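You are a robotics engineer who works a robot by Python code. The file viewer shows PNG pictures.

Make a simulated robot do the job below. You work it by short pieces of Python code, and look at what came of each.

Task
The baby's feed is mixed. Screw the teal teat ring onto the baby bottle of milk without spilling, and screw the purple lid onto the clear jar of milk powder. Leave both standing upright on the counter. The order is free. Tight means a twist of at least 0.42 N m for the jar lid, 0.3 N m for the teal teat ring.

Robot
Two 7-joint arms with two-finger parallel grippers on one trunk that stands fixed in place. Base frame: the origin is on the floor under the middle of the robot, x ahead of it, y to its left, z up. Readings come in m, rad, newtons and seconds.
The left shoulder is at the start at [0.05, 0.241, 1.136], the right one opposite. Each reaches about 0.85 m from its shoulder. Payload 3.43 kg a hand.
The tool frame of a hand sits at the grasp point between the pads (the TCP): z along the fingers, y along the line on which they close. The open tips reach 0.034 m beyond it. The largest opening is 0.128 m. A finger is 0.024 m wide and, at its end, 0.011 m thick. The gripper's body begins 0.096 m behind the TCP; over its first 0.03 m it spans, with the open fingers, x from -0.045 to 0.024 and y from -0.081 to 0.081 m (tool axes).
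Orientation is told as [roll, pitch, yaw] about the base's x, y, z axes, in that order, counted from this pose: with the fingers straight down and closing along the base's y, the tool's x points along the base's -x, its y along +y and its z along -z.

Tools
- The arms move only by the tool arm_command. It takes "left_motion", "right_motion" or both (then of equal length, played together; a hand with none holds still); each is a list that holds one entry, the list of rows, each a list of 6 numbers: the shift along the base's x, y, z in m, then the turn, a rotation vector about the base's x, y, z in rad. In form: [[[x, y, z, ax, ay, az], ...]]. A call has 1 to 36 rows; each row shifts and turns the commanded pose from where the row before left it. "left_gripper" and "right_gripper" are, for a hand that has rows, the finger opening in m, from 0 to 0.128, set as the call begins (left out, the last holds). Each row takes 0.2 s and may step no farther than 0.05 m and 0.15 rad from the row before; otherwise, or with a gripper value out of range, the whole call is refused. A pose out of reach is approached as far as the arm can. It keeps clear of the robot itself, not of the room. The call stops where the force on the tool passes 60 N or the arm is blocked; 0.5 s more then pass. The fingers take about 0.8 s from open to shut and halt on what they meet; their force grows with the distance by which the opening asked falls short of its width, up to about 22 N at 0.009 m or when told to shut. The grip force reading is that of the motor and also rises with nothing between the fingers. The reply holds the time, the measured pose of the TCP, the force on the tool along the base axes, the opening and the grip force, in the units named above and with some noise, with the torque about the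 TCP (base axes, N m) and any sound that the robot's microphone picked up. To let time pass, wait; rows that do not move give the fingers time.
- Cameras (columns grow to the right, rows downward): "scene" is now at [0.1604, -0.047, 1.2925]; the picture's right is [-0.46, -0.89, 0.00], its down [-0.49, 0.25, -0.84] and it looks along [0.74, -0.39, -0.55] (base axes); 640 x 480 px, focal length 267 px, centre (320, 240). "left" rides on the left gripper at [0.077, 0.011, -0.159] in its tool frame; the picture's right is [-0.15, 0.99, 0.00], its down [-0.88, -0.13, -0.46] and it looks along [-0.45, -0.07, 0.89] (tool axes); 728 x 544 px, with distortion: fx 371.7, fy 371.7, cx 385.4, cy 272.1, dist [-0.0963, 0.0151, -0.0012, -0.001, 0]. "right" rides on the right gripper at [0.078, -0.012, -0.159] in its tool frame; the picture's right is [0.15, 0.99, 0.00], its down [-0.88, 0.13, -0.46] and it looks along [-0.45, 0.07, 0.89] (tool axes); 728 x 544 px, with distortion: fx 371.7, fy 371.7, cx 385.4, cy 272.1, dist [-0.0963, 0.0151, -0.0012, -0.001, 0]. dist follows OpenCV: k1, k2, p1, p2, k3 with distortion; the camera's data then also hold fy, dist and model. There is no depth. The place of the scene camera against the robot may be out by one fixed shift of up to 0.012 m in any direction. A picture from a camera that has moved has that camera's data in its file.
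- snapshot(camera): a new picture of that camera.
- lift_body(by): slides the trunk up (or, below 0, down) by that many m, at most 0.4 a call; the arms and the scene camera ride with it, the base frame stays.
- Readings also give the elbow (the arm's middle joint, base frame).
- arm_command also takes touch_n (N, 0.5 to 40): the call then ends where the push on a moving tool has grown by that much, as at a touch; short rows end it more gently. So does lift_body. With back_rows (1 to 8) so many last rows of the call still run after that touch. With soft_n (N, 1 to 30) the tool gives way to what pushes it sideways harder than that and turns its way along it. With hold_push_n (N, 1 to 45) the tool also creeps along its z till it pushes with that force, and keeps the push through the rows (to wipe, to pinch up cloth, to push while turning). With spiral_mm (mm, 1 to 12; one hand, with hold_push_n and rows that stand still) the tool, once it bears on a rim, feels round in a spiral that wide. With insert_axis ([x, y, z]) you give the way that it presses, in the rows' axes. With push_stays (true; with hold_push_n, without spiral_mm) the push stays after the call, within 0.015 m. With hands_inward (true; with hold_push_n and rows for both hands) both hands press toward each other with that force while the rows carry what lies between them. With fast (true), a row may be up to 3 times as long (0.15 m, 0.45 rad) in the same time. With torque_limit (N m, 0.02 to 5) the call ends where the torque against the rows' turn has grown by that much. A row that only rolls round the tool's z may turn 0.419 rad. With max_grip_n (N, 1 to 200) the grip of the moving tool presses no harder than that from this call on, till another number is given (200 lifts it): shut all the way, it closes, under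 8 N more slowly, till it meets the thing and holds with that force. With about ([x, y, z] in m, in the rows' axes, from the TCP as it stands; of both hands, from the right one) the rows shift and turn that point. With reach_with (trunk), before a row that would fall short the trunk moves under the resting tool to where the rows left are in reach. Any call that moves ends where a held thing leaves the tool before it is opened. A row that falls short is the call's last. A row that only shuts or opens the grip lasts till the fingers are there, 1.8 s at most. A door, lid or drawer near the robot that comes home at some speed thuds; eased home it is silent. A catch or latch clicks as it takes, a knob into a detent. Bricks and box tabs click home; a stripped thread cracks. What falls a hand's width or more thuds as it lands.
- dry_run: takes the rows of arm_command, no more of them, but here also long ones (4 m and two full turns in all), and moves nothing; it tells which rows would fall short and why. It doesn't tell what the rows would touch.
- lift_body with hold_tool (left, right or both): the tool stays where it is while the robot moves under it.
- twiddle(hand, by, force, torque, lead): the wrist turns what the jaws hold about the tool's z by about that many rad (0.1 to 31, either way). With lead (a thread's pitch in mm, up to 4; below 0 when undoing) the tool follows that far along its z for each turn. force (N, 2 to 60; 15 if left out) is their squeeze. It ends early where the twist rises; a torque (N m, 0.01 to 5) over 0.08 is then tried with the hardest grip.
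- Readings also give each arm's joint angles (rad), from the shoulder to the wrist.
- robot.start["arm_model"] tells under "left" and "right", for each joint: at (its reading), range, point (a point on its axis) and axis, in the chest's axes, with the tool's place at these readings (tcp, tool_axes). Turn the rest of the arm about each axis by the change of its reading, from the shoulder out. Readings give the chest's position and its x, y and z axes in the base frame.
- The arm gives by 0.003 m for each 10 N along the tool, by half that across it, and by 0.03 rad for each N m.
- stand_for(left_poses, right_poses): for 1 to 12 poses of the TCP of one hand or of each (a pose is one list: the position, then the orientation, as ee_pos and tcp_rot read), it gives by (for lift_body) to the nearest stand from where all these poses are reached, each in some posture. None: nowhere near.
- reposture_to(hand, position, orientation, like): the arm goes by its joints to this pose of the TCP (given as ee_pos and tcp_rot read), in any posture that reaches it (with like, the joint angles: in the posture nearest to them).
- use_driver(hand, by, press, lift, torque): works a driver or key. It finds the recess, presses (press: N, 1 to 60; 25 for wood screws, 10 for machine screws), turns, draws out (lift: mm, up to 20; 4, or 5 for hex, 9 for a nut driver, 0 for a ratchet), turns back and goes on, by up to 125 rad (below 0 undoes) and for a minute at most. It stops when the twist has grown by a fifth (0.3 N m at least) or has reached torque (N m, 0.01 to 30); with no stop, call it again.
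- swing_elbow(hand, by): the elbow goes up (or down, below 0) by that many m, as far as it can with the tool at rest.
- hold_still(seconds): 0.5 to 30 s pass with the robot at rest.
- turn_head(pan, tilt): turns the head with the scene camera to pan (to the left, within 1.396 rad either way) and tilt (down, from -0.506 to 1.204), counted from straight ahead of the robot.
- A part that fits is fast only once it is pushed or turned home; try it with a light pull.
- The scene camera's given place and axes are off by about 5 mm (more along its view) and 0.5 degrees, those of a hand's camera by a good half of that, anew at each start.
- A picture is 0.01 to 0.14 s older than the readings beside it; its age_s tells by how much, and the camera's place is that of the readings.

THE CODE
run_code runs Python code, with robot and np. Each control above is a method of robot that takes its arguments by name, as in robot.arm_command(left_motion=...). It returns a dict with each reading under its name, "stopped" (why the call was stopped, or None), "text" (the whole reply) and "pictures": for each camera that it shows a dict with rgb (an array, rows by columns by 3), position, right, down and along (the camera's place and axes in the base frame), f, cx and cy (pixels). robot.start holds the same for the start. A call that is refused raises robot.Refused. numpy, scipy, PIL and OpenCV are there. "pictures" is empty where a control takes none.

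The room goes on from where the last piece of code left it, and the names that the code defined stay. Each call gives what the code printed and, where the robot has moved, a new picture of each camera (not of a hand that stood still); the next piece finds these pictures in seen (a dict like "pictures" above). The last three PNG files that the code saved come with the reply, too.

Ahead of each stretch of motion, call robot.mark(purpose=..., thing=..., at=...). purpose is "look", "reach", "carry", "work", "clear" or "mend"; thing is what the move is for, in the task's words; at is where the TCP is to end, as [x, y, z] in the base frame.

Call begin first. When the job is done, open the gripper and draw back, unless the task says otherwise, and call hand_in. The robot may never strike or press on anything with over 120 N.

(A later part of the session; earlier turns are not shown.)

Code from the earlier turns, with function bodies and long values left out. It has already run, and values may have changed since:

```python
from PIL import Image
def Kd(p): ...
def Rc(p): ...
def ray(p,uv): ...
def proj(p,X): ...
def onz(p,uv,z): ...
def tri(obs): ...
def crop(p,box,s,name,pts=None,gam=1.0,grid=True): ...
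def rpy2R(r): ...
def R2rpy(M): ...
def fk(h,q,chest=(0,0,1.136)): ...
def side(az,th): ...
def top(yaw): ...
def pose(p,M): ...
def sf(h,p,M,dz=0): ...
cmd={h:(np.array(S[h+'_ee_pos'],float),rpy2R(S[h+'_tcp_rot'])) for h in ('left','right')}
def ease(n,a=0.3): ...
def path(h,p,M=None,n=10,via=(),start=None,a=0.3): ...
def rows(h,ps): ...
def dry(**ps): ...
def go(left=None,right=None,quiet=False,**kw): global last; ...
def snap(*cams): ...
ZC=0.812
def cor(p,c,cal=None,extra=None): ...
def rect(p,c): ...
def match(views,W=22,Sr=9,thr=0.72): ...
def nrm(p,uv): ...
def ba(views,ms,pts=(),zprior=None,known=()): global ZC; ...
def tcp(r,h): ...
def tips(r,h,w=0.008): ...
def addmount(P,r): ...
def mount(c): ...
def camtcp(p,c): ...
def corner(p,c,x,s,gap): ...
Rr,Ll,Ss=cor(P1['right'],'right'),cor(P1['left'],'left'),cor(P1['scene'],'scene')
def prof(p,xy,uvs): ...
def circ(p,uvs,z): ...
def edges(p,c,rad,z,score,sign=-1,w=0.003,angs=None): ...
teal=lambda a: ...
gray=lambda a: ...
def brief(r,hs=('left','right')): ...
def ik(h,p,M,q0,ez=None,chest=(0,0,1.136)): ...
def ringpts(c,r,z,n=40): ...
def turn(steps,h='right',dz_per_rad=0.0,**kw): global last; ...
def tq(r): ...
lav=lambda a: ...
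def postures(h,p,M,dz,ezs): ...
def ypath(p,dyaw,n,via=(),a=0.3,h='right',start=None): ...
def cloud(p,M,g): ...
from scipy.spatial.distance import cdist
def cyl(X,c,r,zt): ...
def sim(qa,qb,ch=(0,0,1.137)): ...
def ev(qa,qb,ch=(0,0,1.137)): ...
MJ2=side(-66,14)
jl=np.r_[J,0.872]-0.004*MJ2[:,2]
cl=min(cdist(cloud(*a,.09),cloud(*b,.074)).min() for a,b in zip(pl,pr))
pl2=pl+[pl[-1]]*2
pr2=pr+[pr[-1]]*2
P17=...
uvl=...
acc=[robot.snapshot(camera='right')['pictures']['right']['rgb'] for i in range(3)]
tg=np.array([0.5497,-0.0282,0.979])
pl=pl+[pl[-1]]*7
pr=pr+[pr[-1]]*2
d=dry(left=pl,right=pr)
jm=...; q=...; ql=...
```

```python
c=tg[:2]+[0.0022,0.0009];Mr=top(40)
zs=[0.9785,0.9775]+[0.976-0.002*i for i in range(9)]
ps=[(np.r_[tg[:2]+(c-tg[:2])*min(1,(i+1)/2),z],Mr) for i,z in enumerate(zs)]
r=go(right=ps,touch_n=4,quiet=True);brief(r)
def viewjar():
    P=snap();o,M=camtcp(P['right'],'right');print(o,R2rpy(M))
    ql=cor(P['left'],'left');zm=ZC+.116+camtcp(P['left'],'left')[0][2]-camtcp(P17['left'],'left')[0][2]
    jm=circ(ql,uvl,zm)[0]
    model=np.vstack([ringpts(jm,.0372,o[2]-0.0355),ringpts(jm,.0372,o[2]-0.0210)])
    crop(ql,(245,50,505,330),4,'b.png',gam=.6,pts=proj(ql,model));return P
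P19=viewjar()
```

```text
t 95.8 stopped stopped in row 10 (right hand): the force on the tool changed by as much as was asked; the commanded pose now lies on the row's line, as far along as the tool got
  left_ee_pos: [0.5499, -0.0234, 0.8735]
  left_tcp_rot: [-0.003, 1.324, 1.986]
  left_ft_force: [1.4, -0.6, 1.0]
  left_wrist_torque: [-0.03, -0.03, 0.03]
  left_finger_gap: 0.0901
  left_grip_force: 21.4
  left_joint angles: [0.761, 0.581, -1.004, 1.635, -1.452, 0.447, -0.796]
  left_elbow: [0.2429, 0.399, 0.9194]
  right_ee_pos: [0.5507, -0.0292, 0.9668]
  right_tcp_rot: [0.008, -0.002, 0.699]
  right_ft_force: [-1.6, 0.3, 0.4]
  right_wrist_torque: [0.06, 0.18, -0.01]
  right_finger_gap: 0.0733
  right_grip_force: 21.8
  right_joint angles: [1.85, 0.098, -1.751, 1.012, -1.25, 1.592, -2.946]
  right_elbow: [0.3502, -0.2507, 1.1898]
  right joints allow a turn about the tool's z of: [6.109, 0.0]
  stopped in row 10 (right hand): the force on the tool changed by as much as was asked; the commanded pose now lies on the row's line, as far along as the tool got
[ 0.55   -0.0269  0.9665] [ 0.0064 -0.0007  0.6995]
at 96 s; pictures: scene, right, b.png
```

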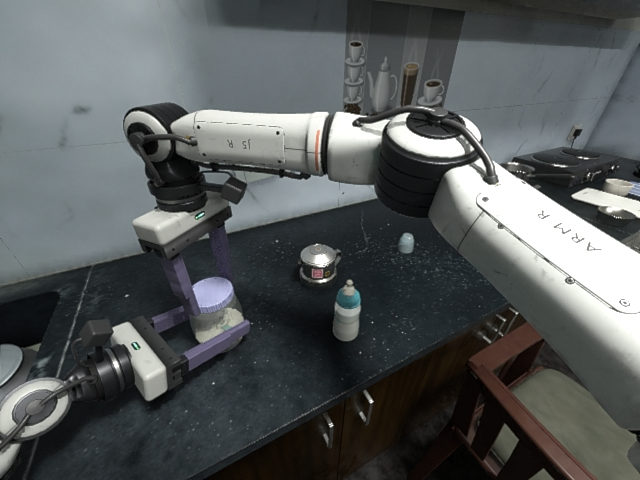

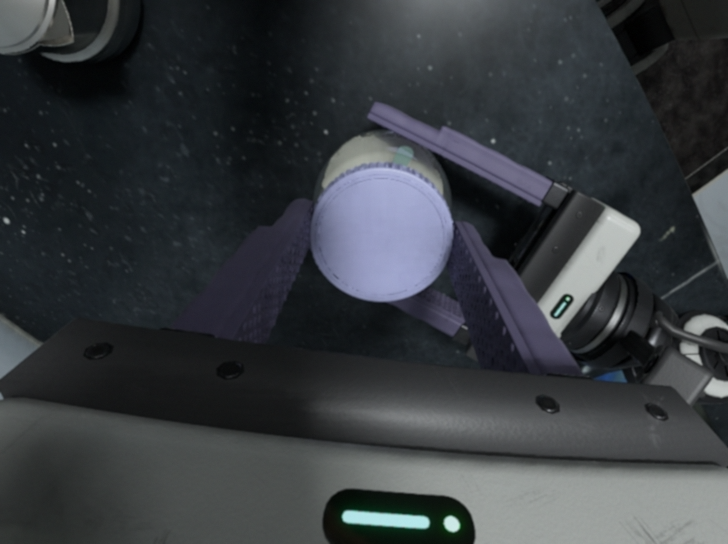

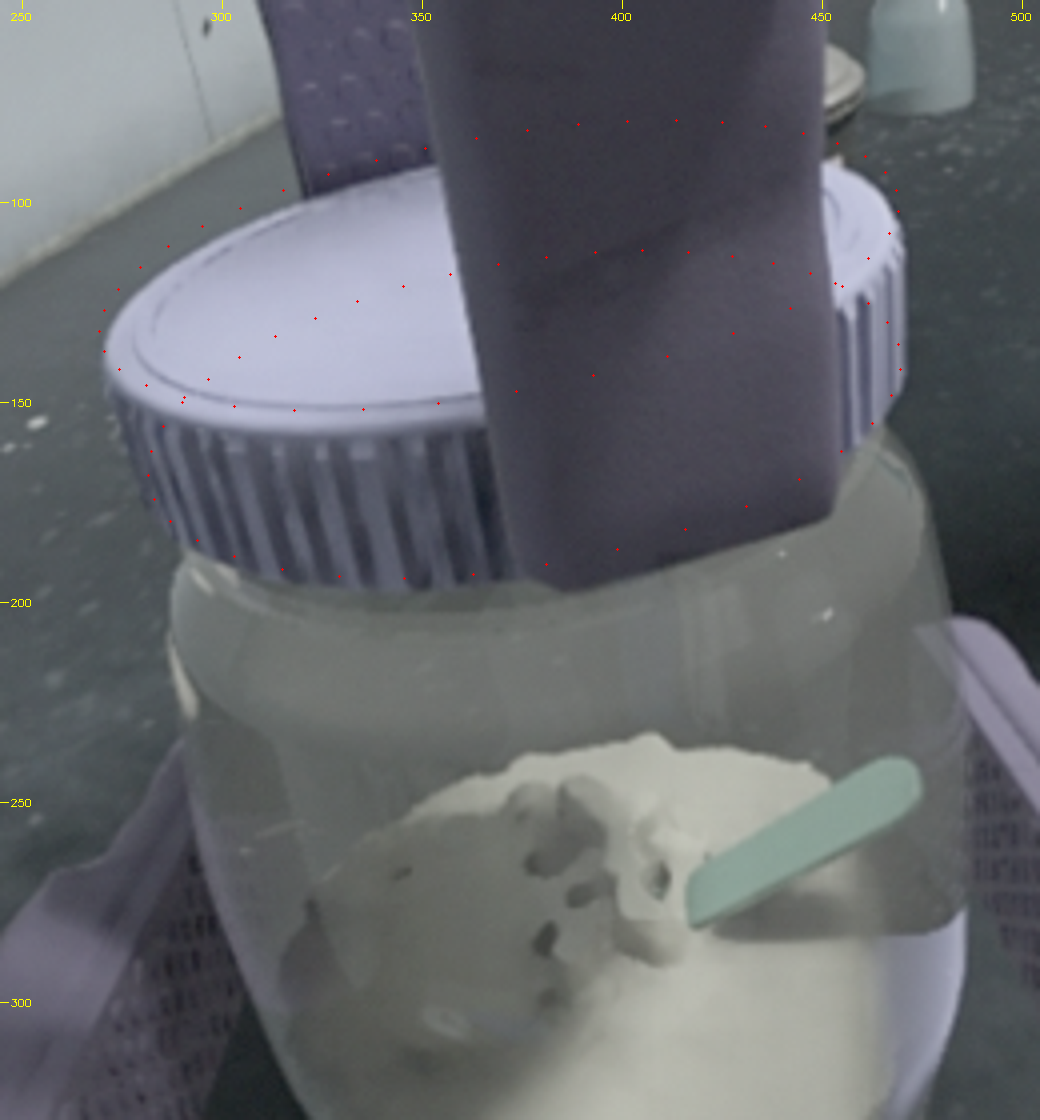

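```python
st=[0.08,0.16]+[0.22]*18+[0.18,0.15]+[0.12]*11
t=robot.dry_run(right_motion=[[[0,0,0,0,0,-s] for s in st]])['text'];print(sum(st),t)
if 'every row' in t:
    robot.mark(purpose='work',thing='purple lid',at=[0.55,-0.027,0.962])
    r=turn(st,hold_push_n=5,torque_limit=0.28);brief(r)
    P20=viewjar()
```

```text
5.85 every row is in reach
t 103.7 stopped stopped in row 23 (right hand): the torque grew by the amount asked; the commanded pose is now the measured one
  left_ee_pos: [0.5489, -0.0231, 0.8728]
  left_tcp_rot: [-0.035, 1.328, 1.96]
  left_ft_force: [-0.5, -2.3, -0.5]
  left_wrist_torque: [0.04, -0.09, 0.45]
  left_finger_gap: 0.0902
  left_grip_force: 22.0
  left_joint angles: [0.759, 0.581, -1.007, 1.639, -1.459, 0.438, -0.796]
  left_elbow: [0.2443, 0.3962, 0.9198]
  right_ee_pos: [0.5515, -0.0286, 0.9641]
  right_tcp_rot: [-0.005, 0.003, 2.565]
  right_ft_force: [1.3, 1.7, 1.6]
  right_wrist_torque: [-0.03, -0.08, -0.43]
  right_finger_gap: 0.0733
  right_grip_force: 21.6
  right_joint angles: [2.005, 0.045, -2.066, 1.025, -0.955, 1.428, 1.403]
  right_elbow: [0.3396, -0.2394, 1.229]
  right joints allow a turn about the tool's z of: [1.745, -4.363]
  stopped in row 23 (right hand): the torque grew by the amount asked; the commanded pose is now the measured one
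[ 0.5512 -0.0288  0.962 ] [-0.0042  0.0013  2.5616]
at 104 s; pictures: scene, right, b.png
```

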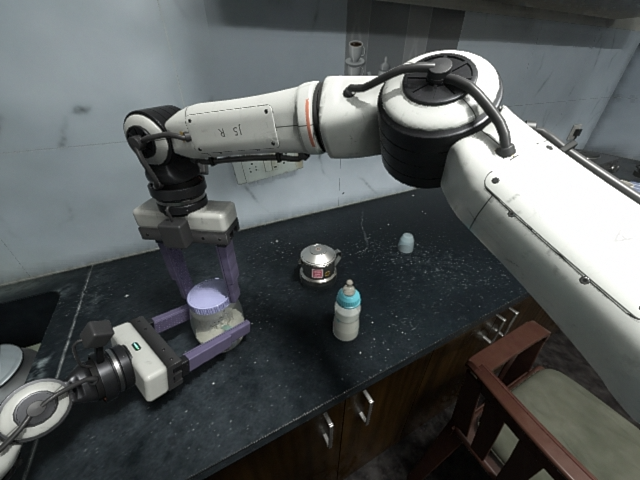

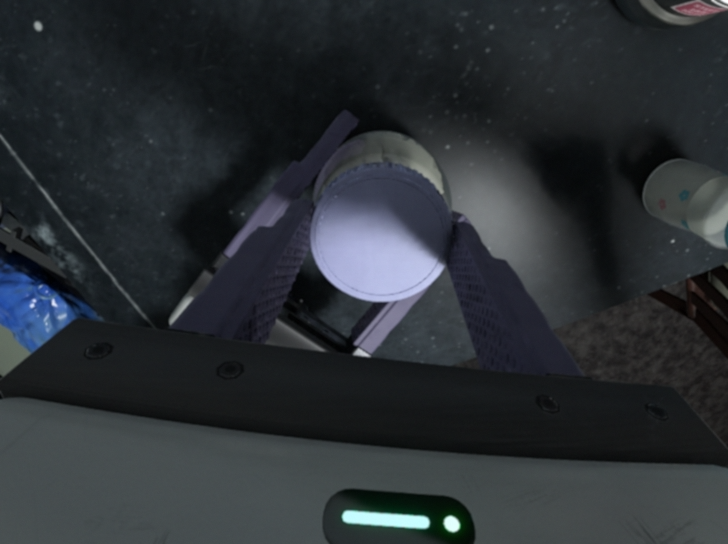

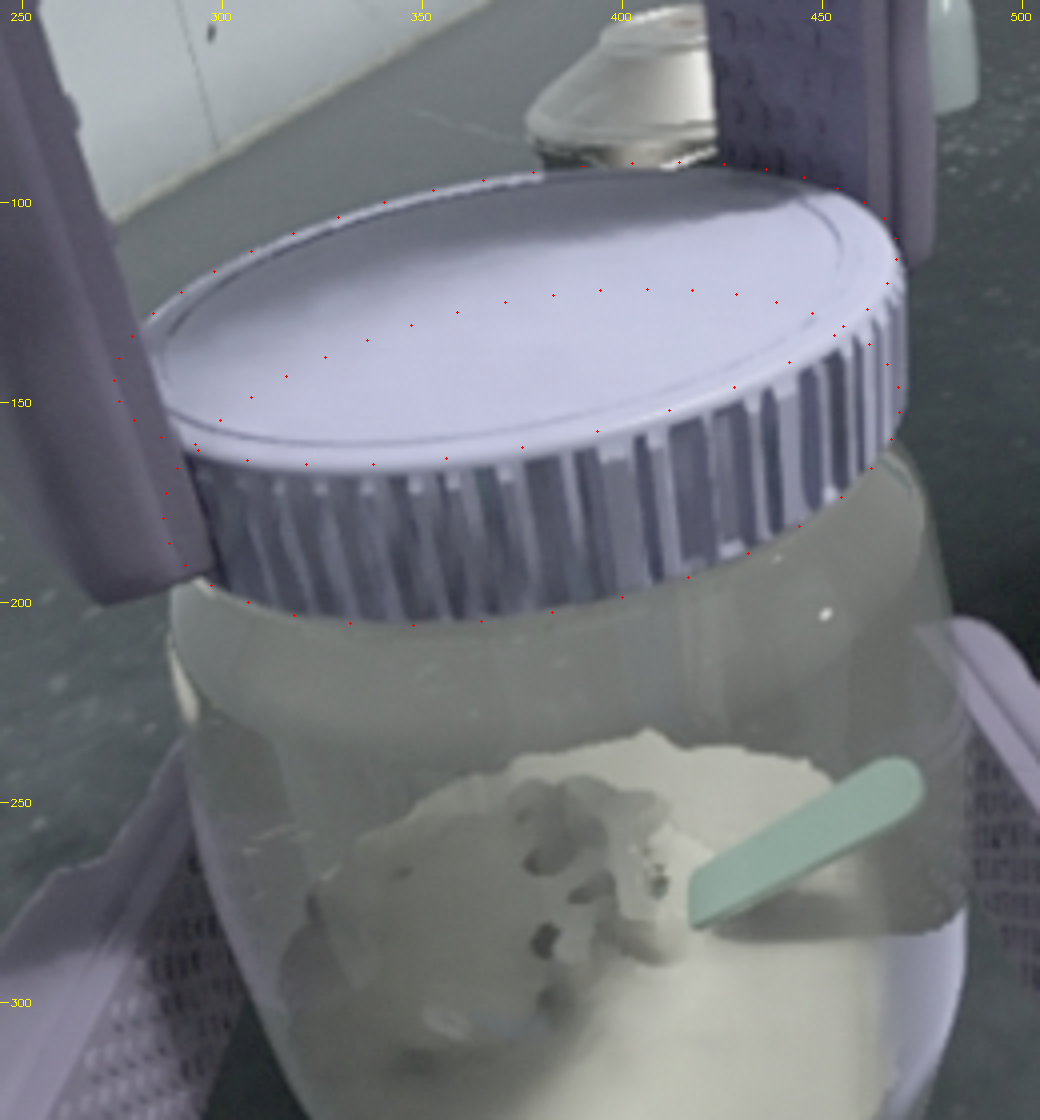

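```python
r=turn([0.025]*5,torque_limit=1.2);tq(r)
T=(r['right_wrist_torque'][2]-r['left_wrist_torque'][2])/2
if T<0.57 and not r['stopped']:
    a=min(0.14,(0.64-T)/1.8);r=turn([a/4]*4,torque_limit=0.8-T);tq(r)
print(r['text']);P21=viewjar()
```

```text
yaw 2.456 T right [-0.06, 0.04, 0.56] left [-0.09, 0.04, -0.59] F [-1.0, -1.9, 0.3] None []
clock: 108.1
left_ee_pos: [0.5499, -0.0237, 0.8732]
left_tcp_rot: [-0.014, 1.328, 1.951]
left_ft_force: [-0.2, 1.4, -1.6]
left_wrist_torque: [-0.09, 0.04, -0.59]
left_finger_gap: 0.0902
left_grip_force: 22.1
left_joint angles: [0.752, 0.569, -0.979, 1.616, -1.395, 0.487, -0.871]
left_elbow: [0.2444, 0.3931, 0.9176]
right_ee_pos: [0.5511, -0.0284, 0.9643]
right_tcp_rot: [0.0, 0.001, 2.456]
right_ft_force: [-1.0, -1.9, 0.3]
right_wrist_torque: [-0.06, 0.04, 0.56]
right_finger_gap: 0.0733
right_grip_force: 22.1
right_joint angles: [2.009, 0.038, -2.079, 1.018, -0.941, 1.431, 1.506]
right_elbow: [0.3336, -0.2337, 1.2324]
right joints allow a turn about the tool's z of: [1.571, -4.538]
trunk travel left (down, up): [-0.279, 0.122]
chest position: [-0.0002, -0.0005, 1.1071]
chest axes: [[1.0, 0.0, -0.0001], [0.0, 1.0, 0.0], [0.0001, 0.0, 1.0]]
head pan, tilt: [-0.48, 0.581]
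[ 0.5498 -0.0278  0.9636] [0.0009 0.0013 2.4545]
at 108 s; pictures: scene, right, b.png
```

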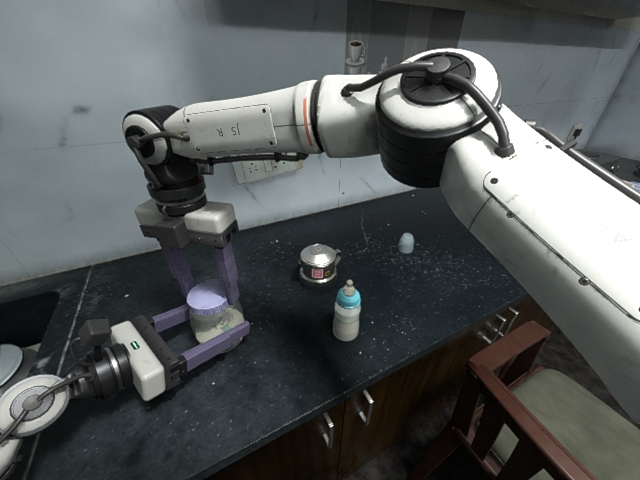

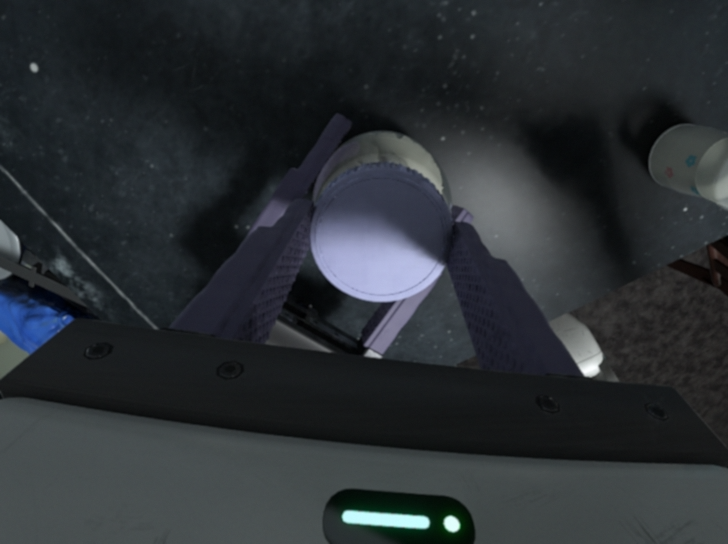

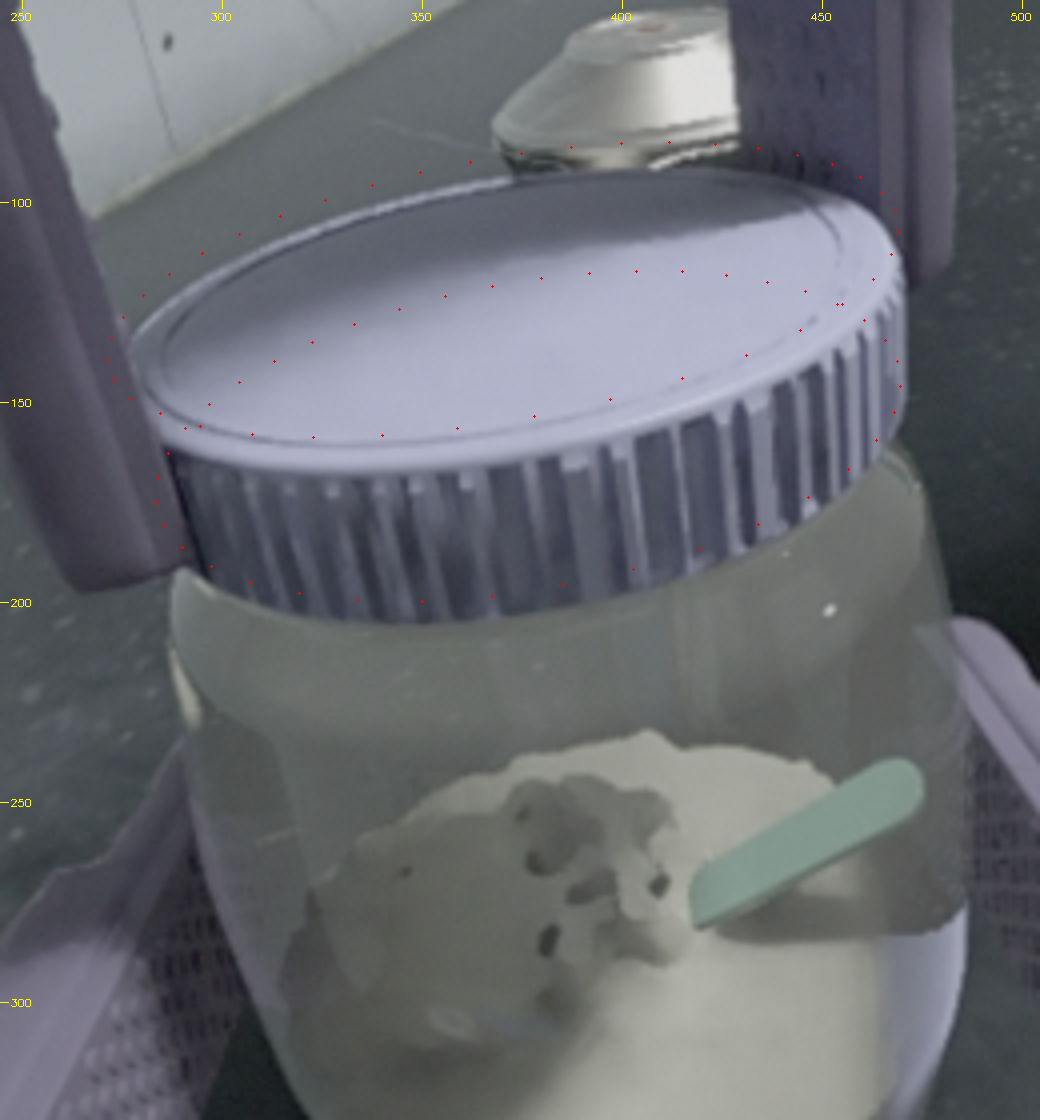

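```python
p0=np.array([0.5511,-0.0284,0.9643]);cmd['right']=(p0,top(np.degrees(2.44)))
up=np.array([0.47,-0.13,1.07])
pr=[cmd['right']]*3+path('right',up,None,10,via=[p0+[0,0,0.09]])
lb=cmd['left'][0]-0.125*MJ2[:,2]+[0,0,0.02]
pl=[cmd['left']]*4+path('left',lb,None,10,via=[cmd['left'][0]-0.08*MJ2[:,2]])
d1=dry(right=pr);d2=dry(left=pl)
if 'every row' in d1['text'] and 'every row' in d2['text']:
    robot.mark(purpose='clear',thing='purple lid',at=up.tolist())
    r=go(right=pr,right_gripper=0.105,quiet=True);brief(r)
    P22=snap('left')
    robot.mark(purpose='clear',thing='clear jar of milk powder',at=lb.tolist())
    r=go(left=pl,left_gripper=0.126,quiet=True);brief(r,['left'])
    P23=snap()
    Image.fromarray(np.hstack([crop(P[ 'left'],(265,80,485,240),3,None,gam=.6) for P in (P21,P22)])).save('a.png')
    crop(P23['left'],(300,20,600,280),4,'b.png',gam=.7)
    qs=cor(P23['scene'],'scene');crop(qs,(170,220,430,365),5,'c.png',pts=proj(qs,np.array([[0.6167,-0.2718,0.9141],onz(Ss,(405,241),0.875)])))
```

```text
right max step 0.02363788012890475 0.0
every row is in reach
left max step 0.016785819909667044 1.693331674120244e-16
every row is in reach
t 114.3 stopped None
  left_ee_pos: [0.5504, -0.0236, 0.873]
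  left_tcp_rot: [-0.026, 1.326, 1.957]
  left_ft_force: [0.0, -0.9, 0.0]
  left_wrist_torque: [0.01, 0.02, -0.01]
  left_finger_gap: 0.09
  left_grip_force: 21.8
  left_joint angles: [0.754, 0.576, -0.993, 1.627, -1.428, 0.463, -0.834]
  left_elbow: [0.2416, 0.3957, 0.9209]
  right_ee_pos: [0.4696, -0.1296, 1.0718]
  right_tcp_rot: [-0.005, 0.003, 2.456]
  right_ft_force: [-0.4, -0.6, -0.3]
  right_wrist_torque: [0.01, -0.02, 0.01]
  right_finger_gap: 0.1052
  right_grip_force: 0.1
  right_joint angles: [2.332, 0.422, -2.046, 1.484, -0.888, 1.545, 1.569]
  right_elbow: [0.2611, -0.3514, 1.3028]
  right joints allow a turn about the tool's z of: [1.745, -4.712]
t 118.3 stopped None
  left_ee_pos: [0.4999, 0.0876, 0.9224]
  left_tcp_rot: [-0.028, 1.326, 1.954]
  left_ft_force: [0.3, -0.7, -1.0]
  left_wrist_torque: [-0.01, 0.01, -0.01]
  left_finger_gap: 0.1261
  left_grip_force: 0.1
  left_joint angles: [0.611, 0.939, -0.78, 1.911, -1.189, 0.555, -0.918]
  left_elbow: [0.1722, 0.4823, 0.9588]
  left joints allow a turn about the tool's z of: [2.094, -5.76]
at 118 s; pictures: scene, right, left, a.png, b.png, c.png
```

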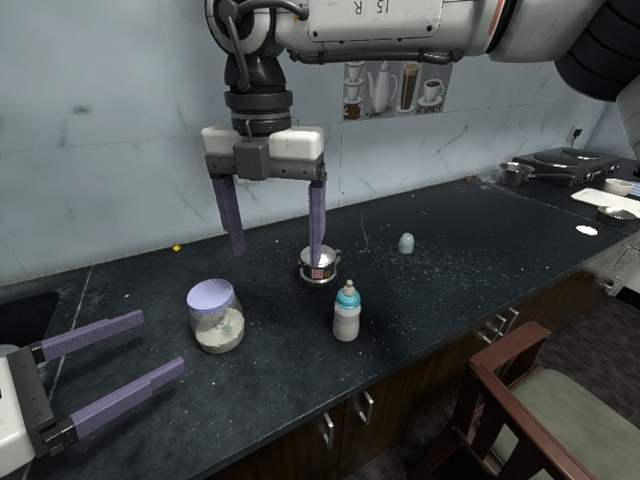

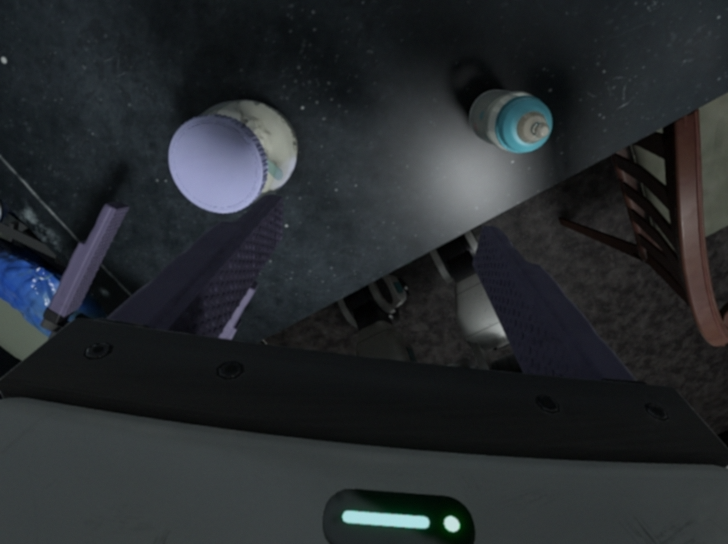

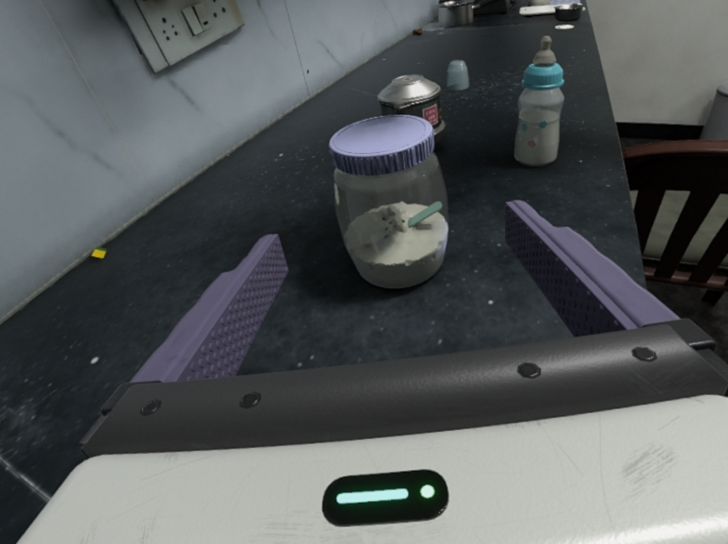

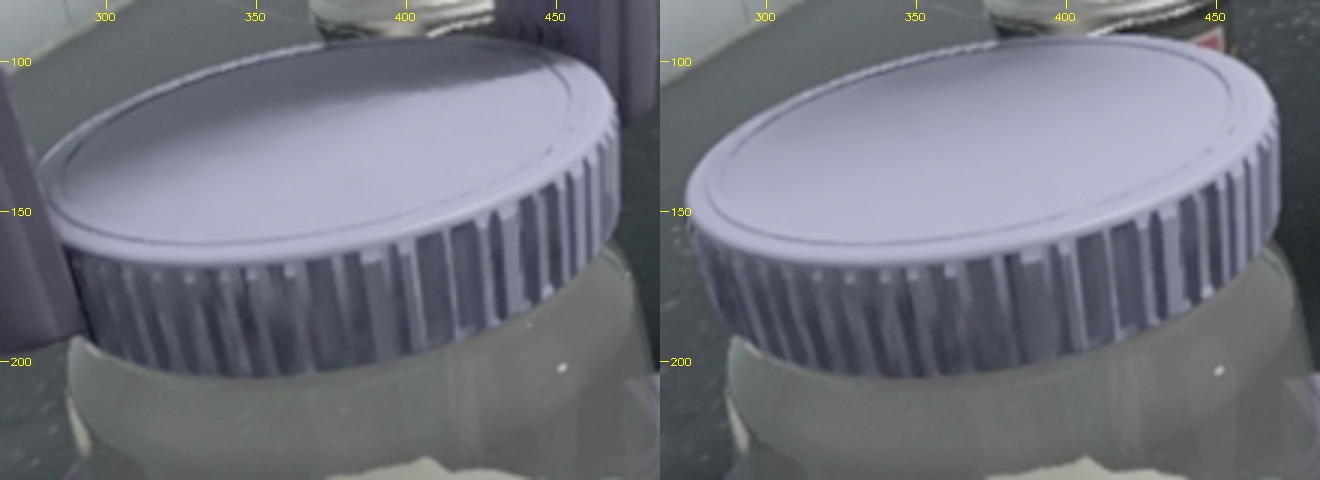

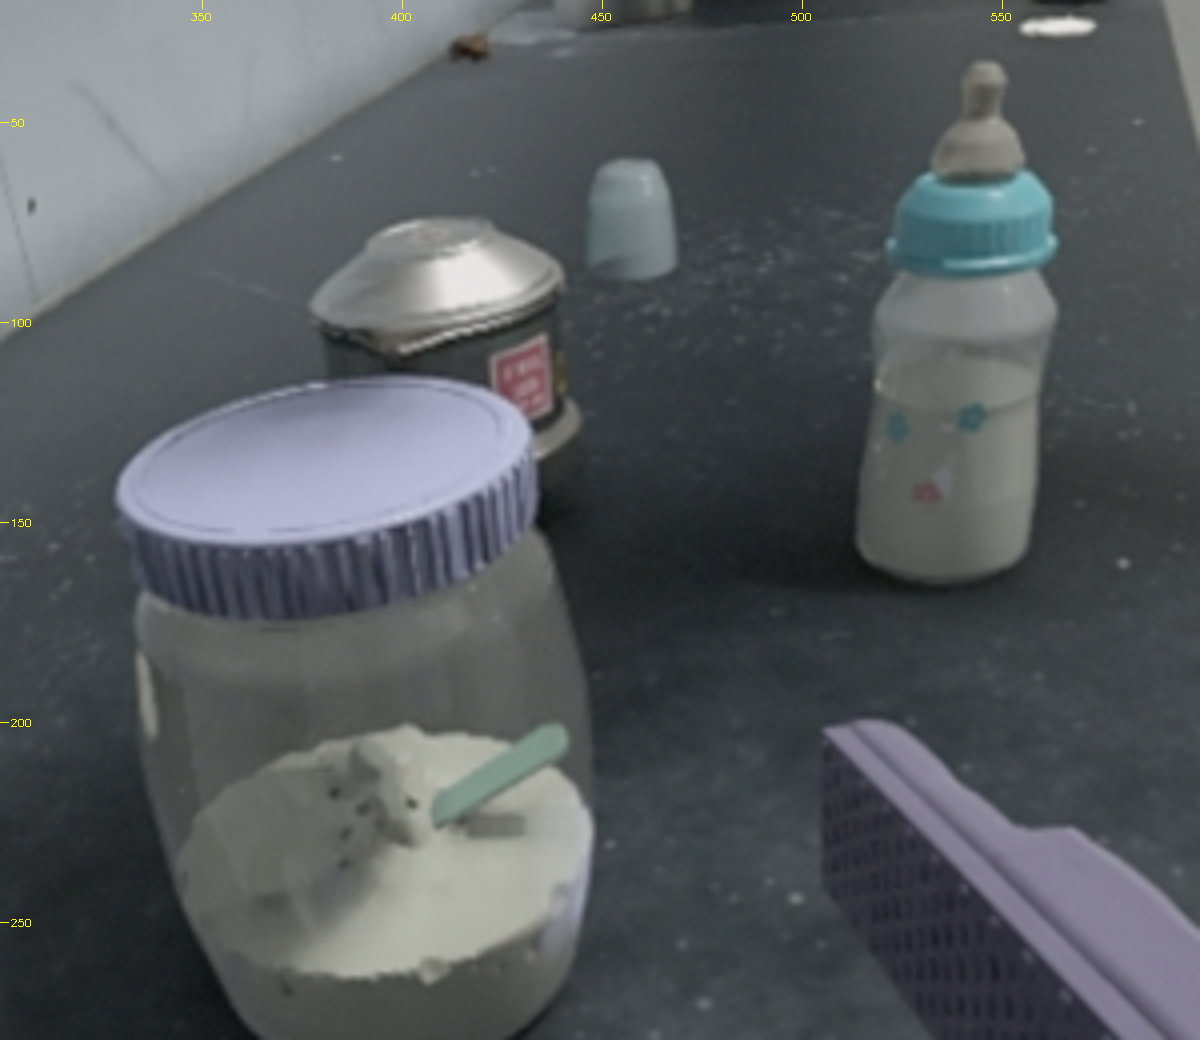

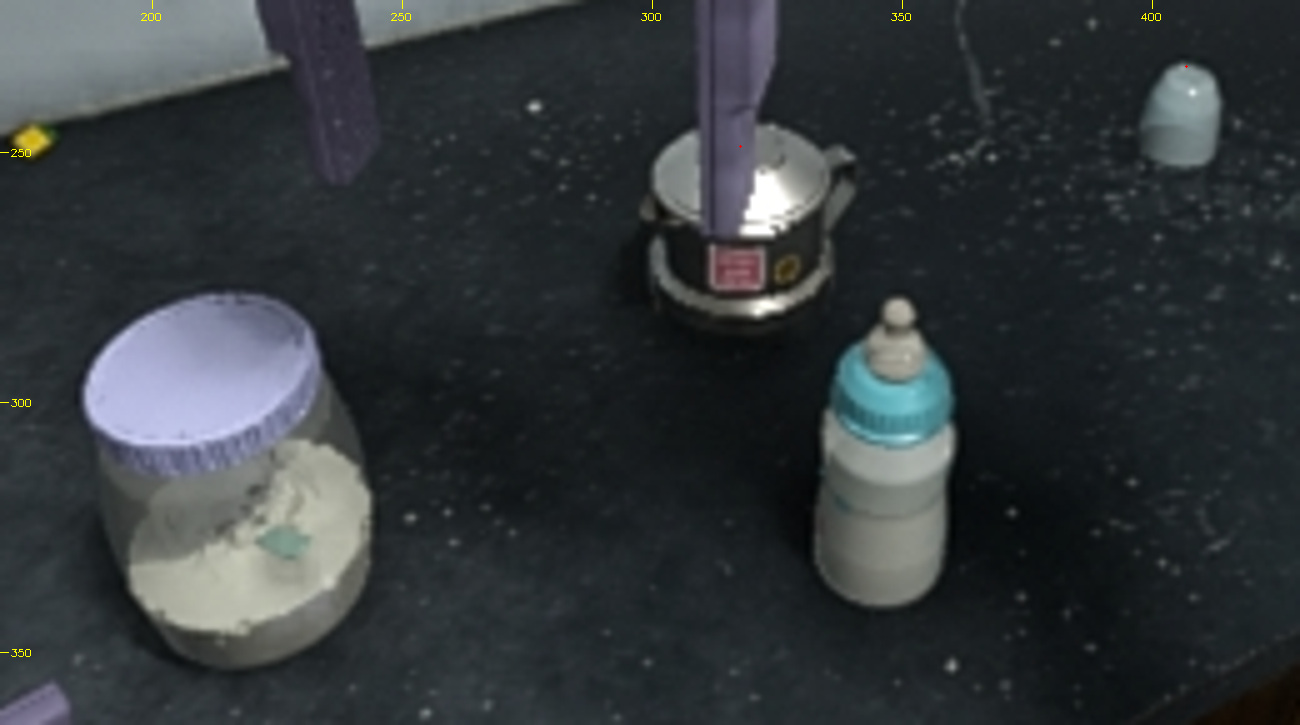

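Request:
hand_in()

```text
Handed in.
```

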